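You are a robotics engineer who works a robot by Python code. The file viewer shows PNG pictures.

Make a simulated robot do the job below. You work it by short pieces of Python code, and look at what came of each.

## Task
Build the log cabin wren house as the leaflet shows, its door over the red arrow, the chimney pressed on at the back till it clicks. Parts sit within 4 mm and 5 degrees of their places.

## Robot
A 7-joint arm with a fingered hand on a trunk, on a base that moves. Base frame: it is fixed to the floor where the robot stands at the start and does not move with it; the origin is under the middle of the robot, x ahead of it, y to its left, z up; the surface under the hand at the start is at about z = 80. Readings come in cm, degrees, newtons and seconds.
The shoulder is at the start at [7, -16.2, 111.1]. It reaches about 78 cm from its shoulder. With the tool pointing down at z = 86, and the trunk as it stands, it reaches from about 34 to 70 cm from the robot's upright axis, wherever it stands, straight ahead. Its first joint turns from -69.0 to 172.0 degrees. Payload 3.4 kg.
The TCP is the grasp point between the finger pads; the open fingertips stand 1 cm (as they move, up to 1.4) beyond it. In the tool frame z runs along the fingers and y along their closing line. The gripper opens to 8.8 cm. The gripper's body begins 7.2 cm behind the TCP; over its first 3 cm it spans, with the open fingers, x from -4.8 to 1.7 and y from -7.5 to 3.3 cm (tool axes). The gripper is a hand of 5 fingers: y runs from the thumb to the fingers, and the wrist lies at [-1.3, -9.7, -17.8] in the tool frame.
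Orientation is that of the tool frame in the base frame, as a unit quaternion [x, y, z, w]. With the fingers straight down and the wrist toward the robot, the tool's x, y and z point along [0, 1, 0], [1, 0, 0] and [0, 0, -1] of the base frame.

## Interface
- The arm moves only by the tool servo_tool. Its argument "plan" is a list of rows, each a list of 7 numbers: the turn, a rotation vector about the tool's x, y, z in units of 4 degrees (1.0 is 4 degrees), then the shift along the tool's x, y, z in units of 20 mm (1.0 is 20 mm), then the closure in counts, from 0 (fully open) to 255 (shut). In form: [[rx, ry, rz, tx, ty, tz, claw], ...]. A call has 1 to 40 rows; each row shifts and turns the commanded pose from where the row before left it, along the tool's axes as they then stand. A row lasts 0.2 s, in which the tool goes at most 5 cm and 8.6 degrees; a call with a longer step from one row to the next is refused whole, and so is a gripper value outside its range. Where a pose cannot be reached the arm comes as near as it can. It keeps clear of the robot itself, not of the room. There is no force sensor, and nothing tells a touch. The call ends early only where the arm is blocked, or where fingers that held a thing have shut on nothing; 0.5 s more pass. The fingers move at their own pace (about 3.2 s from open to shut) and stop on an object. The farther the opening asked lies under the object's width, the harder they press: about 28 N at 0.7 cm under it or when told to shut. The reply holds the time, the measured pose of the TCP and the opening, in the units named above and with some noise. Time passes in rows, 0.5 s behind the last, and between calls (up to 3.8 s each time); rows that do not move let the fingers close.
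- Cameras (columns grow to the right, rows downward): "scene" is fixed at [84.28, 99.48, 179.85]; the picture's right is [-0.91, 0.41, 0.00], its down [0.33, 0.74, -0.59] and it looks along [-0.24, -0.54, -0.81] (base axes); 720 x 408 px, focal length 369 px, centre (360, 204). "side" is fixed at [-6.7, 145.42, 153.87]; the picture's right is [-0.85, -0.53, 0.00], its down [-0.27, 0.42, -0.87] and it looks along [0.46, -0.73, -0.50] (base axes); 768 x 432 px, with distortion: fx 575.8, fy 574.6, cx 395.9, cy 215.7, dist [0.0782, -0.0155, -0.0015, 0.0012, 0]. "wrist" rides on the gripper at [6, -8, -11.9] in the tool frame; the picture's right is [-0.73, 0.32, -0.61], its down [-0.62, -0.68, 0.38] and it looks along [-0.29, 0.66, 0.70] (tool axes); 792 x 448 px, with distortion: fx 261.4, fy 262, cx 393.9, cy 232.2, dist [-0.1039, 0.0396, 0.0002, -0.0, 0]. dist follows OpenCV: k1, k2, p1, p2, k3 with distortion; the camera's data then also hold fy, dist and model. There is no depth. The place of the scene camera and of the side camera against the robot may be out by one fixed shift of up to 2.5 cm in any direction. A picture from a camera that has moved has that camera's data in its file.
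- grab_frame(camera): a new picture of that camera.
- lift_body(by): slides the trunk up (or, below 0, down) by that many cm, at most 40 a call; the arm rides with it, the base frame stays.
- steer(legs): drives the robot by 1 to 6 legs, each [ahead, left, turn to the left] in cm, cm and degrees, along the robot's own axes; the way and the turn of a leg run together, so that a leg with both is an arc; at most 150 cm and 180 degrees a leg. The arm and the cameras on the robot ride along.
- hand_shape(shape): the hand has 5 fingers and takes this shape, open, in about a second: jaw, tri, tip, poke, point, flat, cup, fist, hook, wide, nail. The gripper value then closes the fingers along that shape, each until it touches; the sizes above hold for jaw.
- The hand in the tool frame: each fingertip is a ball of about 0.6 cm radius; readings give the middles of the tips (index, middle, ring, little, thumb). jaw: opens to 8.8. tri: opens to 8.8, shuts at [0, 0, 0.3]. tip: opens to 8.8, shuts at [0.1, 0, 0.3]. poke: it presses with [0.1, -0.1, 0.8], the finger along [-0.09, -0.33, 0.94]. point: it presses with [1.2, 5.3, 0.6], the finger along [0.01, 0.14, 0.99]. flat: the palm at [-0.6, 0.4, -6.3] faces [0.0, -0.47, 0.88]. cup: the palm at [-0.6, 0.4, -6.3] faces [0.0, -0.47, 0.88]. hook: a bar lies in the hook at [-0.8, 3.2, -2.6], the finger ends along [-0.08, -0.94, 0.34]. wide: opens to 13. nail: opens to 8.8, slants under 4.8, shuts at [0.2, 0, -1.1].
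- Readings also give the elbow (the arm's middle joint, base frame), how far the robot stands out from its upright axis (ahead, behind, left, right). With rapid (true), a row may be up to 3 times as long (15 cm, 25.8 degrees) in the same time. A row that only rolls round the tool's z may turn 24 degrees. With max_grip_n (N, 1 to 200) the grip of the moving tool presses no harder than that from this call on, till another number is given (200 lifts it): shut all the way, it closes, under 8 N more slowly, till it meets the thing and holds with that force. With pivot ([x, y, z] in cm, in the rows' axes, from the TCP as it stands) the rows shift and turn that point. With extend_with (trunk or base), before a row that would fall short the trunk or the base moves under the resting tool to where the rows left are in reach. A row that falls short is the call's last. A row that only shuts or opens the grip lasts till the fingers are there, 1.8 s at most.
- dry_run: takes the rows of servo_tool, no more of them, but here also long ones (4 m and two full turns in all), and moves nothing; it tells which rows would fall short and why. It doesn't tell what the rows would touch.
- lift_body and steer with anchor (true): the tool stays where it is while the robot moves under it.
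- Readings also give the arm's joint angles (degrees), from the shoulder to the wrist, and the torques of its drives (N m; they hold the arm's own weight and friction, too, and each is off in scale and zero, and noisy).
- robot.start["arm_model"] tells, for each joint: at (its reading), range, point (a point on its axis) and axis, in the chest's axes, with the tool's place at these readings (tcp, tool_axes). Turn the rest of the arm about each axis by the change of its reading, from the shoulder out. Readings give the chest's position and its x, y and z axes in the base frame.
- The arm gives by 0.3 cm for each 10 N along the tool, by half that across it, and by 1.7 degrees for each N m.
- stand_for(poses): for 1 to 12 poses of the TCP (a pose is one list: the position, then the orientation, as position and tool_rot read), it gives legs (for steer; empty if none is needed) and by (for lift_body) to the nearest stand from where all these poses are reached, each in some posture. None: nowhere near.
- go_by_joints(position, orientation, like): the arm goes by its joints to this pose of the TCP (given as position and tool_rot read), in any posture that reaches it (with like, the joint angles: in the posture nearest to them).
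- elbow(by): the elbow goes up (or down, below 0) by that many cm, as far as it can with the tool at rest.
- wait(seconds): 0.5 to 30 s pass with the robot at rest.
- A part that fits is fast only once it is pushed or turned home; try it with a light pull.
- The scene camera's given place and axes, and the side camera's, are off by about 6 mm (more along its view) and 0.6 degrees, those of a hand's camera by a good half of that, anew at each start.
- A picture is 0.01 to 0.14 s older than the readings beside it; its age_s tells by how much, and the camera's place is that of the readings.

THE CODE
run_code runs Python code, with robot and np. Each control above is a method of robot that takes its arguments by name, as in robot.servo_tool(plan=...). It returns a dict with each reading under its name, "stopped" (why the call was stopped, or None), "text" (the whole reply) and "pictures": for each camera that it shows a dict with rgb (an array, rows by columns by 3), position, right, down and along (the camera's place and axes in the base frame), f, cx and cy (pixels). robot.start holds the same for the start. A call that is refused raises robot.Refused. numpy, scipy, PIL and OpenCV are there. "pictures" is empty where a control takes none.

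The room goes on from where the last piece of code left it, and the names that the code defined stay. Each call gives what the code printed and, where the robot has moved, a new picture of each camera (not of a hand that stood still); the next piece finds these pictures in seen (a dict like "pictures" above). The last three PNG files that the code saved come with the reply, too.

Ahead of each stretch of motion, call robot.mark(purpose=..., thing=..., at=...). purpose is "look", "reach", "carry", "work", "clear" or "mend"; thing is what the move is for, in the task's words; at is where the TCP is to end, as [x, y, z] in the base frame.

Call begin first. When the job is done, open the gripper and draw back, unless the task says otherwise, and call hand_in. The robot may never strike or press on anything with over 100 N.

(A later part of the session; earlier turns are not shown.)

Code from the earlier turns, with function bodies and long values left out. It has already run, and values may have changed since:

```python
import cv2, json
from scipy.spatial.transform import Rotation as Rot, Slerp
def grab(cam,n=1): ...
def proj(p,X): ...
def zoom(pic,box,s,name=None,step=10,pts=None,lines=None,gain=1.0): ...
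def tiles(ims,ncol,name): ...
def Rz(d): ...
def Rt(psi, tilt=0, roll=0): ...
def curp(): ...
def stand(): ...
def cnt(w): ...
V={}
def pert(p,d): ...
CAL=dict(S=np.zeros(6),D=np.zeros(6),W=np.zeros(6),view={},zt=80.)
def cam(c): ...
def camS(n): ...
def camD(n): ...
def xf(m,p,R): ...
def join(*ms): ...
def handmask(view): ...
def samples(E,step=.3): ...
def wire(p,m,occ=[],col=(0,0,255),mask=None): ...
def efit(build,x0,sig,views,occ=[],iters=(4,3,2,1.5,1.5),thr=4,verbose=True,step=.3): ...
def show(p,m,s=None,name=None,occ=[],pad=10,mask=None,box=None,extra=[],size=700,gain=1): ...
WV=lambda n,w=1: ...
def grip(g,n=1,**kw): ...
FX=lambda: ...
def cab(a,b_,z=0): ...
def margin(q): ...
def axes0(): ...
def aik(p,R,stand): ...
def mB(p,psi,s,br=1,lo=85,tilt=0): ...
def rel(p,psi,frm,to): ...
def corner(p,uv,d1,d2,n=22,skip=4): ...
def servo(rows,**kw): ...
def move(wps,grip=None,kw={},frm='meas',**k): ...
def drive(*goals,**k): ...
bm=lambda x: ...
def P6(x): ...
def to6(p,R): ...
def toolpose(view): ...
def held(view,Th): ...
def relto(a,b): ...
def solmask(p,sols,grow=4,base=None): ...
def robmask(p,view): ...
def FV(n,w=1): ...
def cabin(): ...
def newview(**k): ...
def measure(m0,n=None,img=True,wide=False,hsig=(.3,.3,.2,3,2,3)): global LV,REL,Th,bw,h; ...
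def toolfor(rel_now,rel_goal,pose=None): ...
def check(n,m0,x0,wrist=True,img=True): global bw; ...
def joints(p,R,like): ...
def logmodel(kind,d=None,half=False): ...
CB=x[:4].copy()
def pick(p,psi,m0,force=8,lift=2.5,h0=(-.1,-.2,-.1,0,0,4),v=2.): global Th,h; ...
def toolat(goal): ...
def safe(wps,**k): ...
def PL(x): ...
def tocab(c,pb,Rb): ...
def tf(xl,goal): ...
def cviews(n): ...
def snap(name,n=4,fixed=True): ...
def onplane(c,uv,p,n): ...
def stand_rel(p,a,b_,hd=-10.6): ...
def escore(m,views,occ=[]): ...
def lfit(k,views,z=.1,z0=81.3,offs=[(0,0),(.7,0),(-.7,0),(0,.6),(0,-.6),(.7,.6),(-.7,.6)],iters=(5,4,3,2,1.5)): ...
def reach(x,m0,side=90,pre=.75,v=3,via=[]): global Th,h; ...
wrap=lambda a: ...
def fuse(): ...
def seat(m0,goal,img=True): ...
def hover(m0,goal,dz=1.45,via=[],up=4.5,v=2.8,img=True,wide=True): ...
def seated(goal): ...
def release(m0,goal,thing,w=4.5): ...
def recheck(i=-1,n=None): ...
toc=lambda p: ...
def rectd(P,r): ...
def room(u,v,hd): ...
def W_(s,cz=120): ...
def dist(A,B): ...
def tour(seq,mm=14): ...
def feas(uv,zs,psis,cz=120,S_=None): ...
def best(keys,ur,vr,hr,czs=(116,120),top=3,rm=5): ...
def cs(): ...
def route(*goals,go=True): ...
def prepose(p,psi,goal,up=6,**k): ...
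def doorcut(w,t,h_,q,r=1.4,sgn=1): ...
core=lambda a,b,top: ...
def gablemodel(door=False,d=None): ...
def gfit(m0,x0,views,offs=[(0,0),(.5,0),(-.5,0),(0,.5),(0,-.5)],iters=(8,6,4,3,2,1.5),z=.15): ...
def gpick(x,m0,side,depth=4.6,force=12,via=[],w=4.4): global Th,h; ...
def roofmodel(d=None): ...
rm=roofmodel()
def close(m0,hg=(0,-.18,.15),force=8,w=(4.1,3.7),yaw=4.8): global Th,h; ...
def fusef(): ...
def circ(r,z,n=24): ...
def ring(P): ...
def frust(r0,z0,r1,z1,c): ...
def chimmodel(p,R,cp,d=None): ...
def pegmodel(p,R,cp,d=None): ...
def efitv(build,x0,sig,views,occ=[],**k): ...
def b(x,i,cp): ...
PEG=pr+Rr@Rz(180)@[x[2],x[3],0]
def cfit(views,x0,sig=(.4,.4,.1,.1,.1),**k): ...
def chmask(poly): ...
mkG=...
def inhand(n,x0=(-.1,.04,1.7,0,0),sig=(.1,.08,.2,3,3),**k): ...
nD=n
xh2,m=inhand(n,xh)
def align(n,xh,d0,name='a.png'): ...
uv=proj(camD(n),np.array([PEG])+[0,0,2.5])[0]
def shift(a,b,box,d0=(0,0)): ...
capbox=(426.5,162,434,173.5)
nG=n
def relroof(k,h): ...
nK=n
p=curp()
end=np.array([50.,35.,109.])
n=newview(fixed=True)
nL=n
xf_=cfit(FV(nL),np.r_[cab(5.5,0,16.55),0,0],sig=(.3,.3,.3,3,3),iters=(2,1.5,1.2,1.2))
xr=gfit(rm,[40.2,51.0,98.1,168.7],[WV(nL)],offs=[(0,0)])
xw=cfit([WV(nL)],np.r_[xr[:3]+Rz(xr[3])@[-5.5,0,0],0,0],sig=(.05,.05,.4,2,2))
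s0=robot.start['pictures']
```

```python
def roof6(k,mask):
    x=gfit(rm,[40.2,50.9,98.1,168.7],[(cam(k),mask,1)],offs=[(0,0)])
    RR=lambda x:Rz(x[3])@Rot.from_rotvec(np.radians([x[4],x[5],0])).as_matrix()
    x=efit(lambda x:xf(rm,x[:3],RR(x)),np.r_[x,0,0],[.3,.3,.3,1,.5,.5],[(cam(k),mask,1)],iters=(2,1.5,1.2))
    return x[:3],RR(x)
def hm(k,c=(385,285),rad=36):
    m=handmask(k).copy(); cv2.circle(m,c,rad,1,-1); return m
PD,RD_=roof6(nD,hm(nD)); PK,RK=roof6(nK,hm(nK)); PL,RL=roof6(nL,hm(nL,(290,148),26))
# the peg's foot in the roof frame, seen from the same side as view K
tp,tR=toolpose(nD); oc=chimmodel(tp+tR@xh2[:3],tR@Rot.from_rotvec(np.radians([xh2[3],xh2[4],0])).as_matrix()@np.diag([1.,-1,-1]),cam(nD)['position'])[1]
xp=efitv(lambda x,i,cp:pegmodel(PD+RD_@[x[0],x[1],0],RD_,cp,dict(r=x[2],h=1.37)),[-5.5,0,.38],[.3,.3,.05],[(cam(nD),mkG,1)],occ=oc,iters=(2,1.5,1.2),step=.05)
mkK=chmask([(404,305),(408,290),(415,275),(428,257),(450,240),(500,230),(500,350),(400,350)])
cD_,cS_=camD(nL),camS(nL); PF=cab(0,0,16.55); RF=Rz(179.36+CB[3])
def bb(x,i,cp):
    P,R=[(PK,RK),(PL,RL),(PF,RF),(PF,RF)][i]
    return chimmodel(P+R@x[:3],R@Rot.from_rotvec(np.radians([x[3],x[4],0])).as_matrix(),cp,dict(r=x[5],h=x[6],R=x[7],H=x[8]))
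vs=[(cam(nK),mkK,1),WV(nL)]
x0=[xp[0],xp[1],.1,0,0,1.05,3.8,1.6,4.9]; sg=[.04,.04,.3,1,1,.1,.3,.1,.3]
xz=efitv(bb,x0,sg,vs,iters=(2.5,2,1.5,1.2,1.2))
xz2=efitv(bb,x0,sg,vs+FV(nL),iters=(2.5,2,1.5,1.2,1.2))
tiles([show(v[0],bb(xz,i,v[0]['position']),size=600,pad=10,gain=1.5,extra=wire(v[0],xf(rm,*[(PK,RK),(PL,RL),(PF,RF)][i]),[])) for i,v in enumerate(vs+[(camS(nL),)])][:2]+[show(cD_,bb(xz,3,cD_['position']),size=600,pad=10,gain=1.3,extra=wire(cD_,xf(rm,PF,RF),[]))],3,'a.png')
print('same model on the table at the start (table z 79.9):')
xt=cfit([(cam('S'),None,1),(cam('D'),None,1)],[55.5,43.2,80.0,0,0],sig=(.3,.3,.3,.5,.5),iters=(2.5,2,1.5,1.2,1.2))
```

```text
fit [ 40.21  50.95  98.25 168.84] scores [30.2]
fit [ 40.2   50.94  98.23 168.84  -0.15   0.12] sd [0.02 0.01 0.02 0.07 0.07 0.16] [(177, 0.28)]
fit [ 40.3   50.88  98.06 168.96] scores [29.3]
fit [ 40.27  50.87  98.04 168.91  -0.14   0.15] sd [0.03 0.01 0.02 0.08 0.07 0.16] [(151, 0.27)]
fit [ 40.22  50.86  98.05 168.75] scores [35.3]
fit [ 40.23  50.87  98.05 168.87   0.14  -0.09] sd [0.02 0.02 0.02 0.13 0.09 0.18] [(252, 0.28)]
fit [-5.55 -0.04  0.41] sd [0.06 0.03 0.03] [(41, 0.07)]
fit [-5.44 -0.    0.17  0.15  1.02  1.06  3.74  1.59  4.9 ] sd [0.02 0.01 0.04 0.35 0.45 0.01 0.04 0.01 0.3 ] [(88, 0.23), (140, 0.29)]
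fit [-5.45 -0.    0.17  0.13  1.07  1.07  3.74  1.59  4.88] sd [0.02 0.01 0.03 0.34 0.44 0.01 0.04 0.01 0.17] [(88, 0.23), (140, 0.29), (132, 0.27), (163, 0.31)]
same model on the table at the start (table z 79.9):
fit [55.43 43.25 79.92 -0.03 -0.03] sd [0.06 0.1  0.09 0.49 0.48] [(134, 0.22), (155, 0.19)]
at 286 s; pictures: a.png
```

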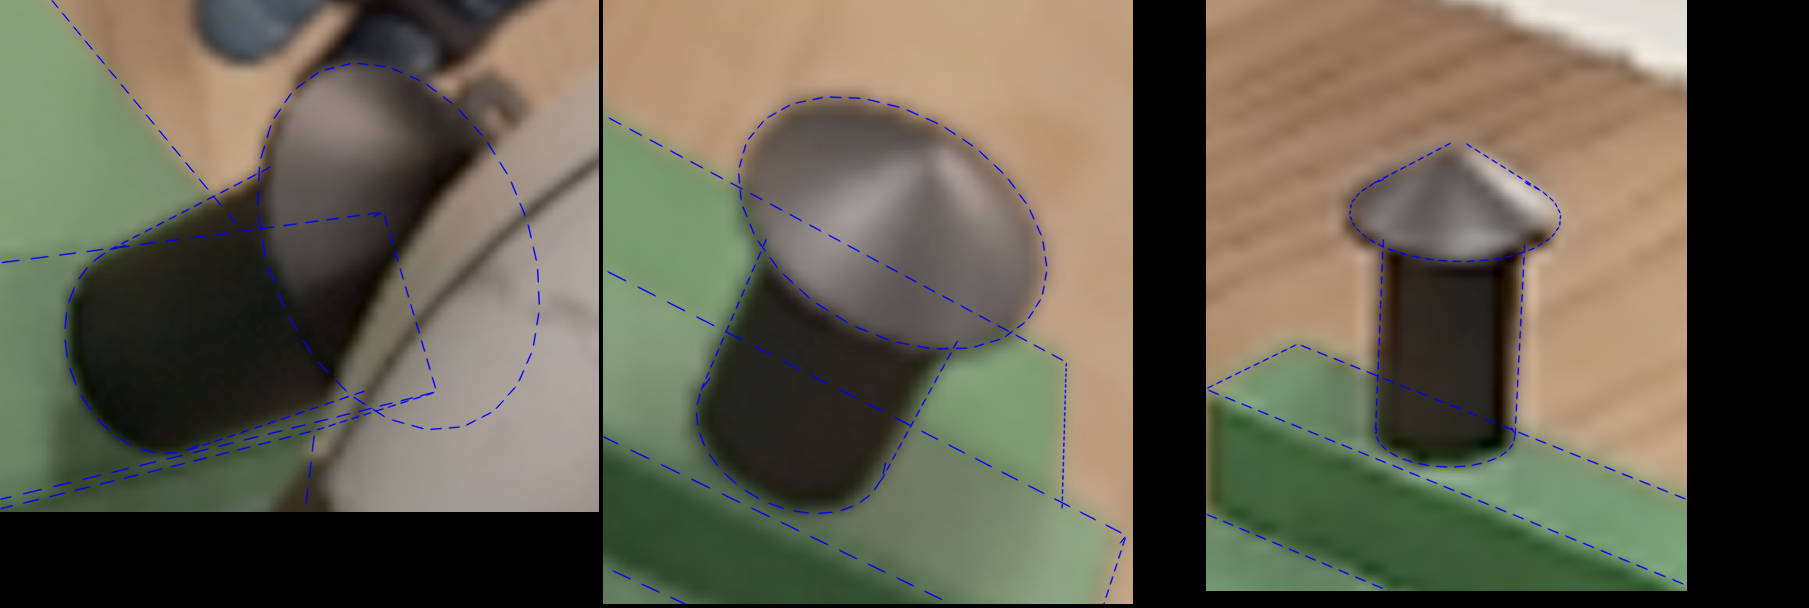

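```python
E=rm[0]; top=E[(np.abs(E[:,:,2])<.01).all(1)]; print(top.reshape(-1,6))
hw=np.abs(top[:,:,1]).max(); hl=np.abs(top[:,:,0]).max()
def beam(P,R,w,dz=0,dy=0,dx=0):
    a=np.array([[-hl+dx,-w+dy,dz],[-hl+dx,w+dy,dz],[-1,w+dy,dz],[-1,-w+dy,dz]])
    return xf((np.array([[a[0],a[1]],[a[1],a[2]],[a[3],a[0]]]),[]),P,R)
# wrist views of the bare peg from the side
cands=[k for k in ('102','103','104','105') if k in V]
for k in cands: print(k,toolpose(k)[0],proj(cam(k),np.array([PEG]))[0])
ims=[]
for k in cands[-3:]+[nL]:
    u=proj(cam(k),np.array([PEG]))[0]; ims.append(zoom(cam(k),(u[0]-45,u[1]-45,u[0]+45,u[1]+45),6,step=0,gain=1.5))
tiles(ims,2,'a.png')
Dn=pert(grab('side',16),CAL['D'])
A=camD('105'); 
bx=(408,158,452,198)
ims=[zoom(A,bx,16,step=5,gain=1.2),zoom(Dn,bx,16,step=5,gain=1.2)]
u=proj(cam('D'),xt[None,:3])[0]; ims.append(zoom(cam('D'),(u[0]-22,u[1]-26,u[0]+22,u[1]+14),16,step=5,gain=1.2))
tiles(ims,3,'b.png');
```

```text
[[-9.4  -1.08  0.    9.4  -1.08  0.  ]
 [-9.4  -1.08  0.   -9.4   1.08  0.  ]
 [ 9.4  -1.08  0.    9.4   1.08  0.  ]
 [-9.4   1.08  0.    9.4   1.08  0.  ]]
102 [39.84 51.15 97.09] [462.73 338.23]
103 [39.86 51.09 96.93] [464.68 336.94]
104 [55.83 43.99 92.13] [406.06  59.74]
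105 [55.83 43.99 92.13] [406.06  59.74]
at 286 s; pictures: a.png
```

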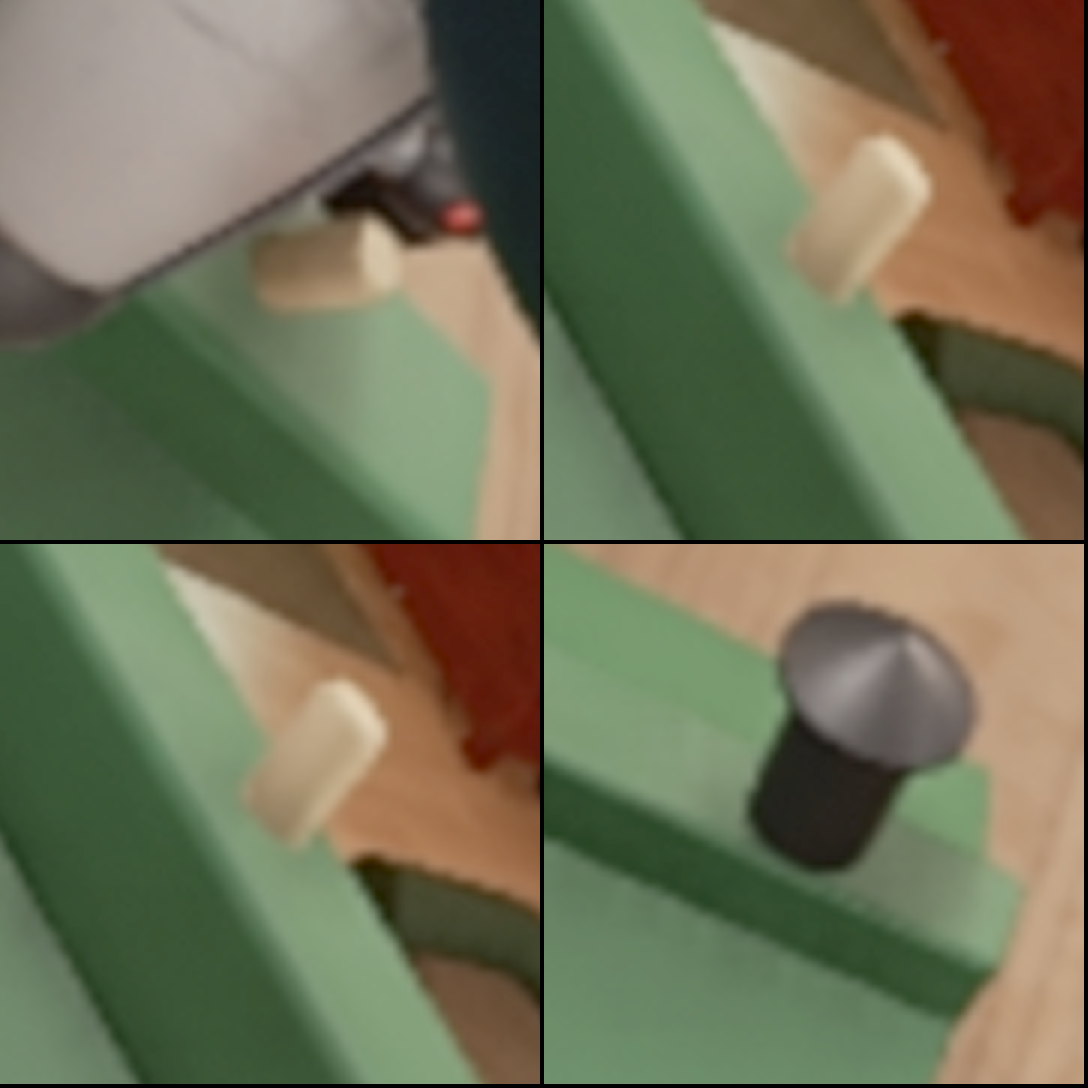

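```python
P5,R5=roof6('105',handmask('105'))
A=camD('105')
x5=recheck(-1,'105'); PF5=cab(-.07,.02,16.54)
def bp(x,i,cp):
    P,R=[(P5,R5),(PF5,RF)][i]; return pegmodel(P+R@x[:3],R,cp,dict(r=x[3],h=x[4]))
xq=efitv(bp,[-5.5,0,.05,.4,1.3],[.2,.02,.3,.05,.2],[WV('105')],iters=(2.5,2,1.5,1.2),step=.05)
ims=[show(cam('105'),bp(xq,0,cam('105')['position']),size=480,pad=14,gain=1.3,extra=wire(cam('105'),xf(rm,P5,R5),[]))]
bx=(414,158,446,192)
ims+=[zoom(A,bx,14,step=5,gain=1.2),zoom(Dn,bx,14,step=5,gain=1.2)]
u=proj(cam('D'),xt[None,:3])[0]; ims.append(zoom(cam('D'),(u[0]-16,u[1]-26,u[0]+16,u[1]+8),14,step=5,gain=1.2))
tiles(ims,2,'b.png');
```

```text
fit [ 40.36  50.93  98.07 168.89] scores [32.3]
fit [ 40.37  51.01  98.   168.81   0.52   0.34] sd [0.01 0.02 0.02 0.09 0.15 0.15] [(181, 0.31)]
part 10 [ -0.06  -0.    16.55 179.45   0.05   0.03]
fit [-5.37  0.    0.06  0.4   1.28] sd [0.02 0.02 0.03 0.01 0.04] [(121, 0.2)]
at 286 s; pictures: b.png
```

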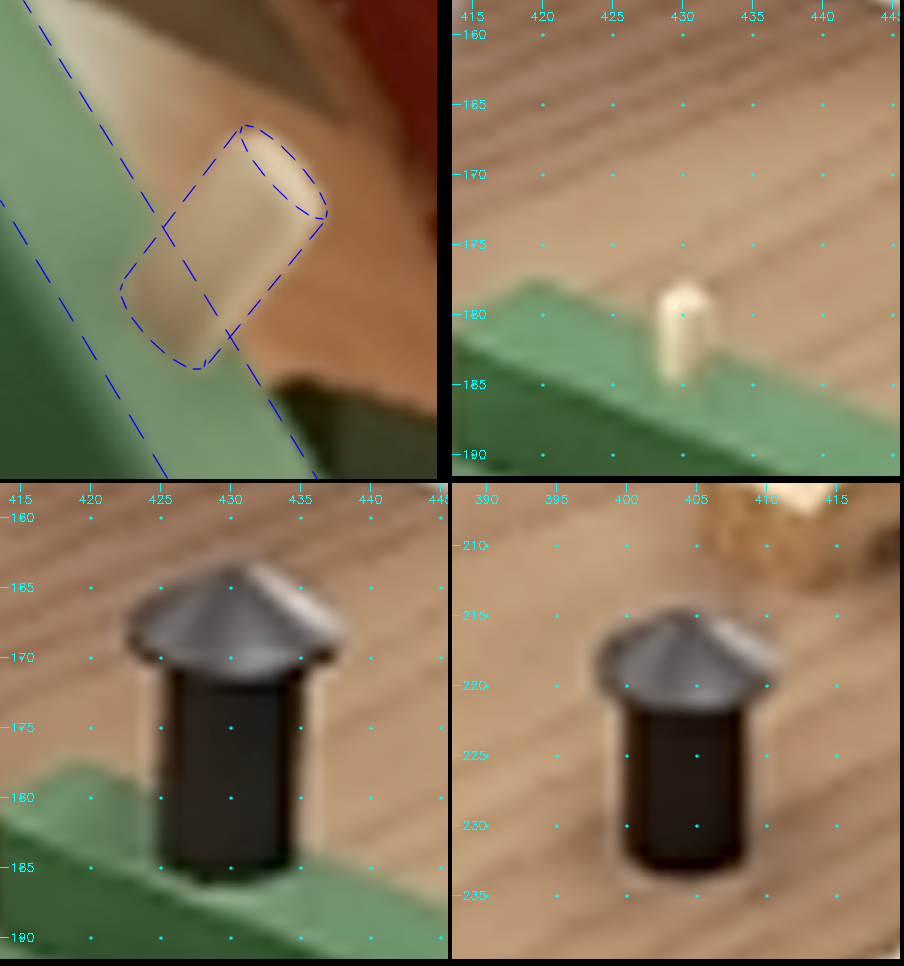

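Request:
hand_in()

```text
Handed in.
```

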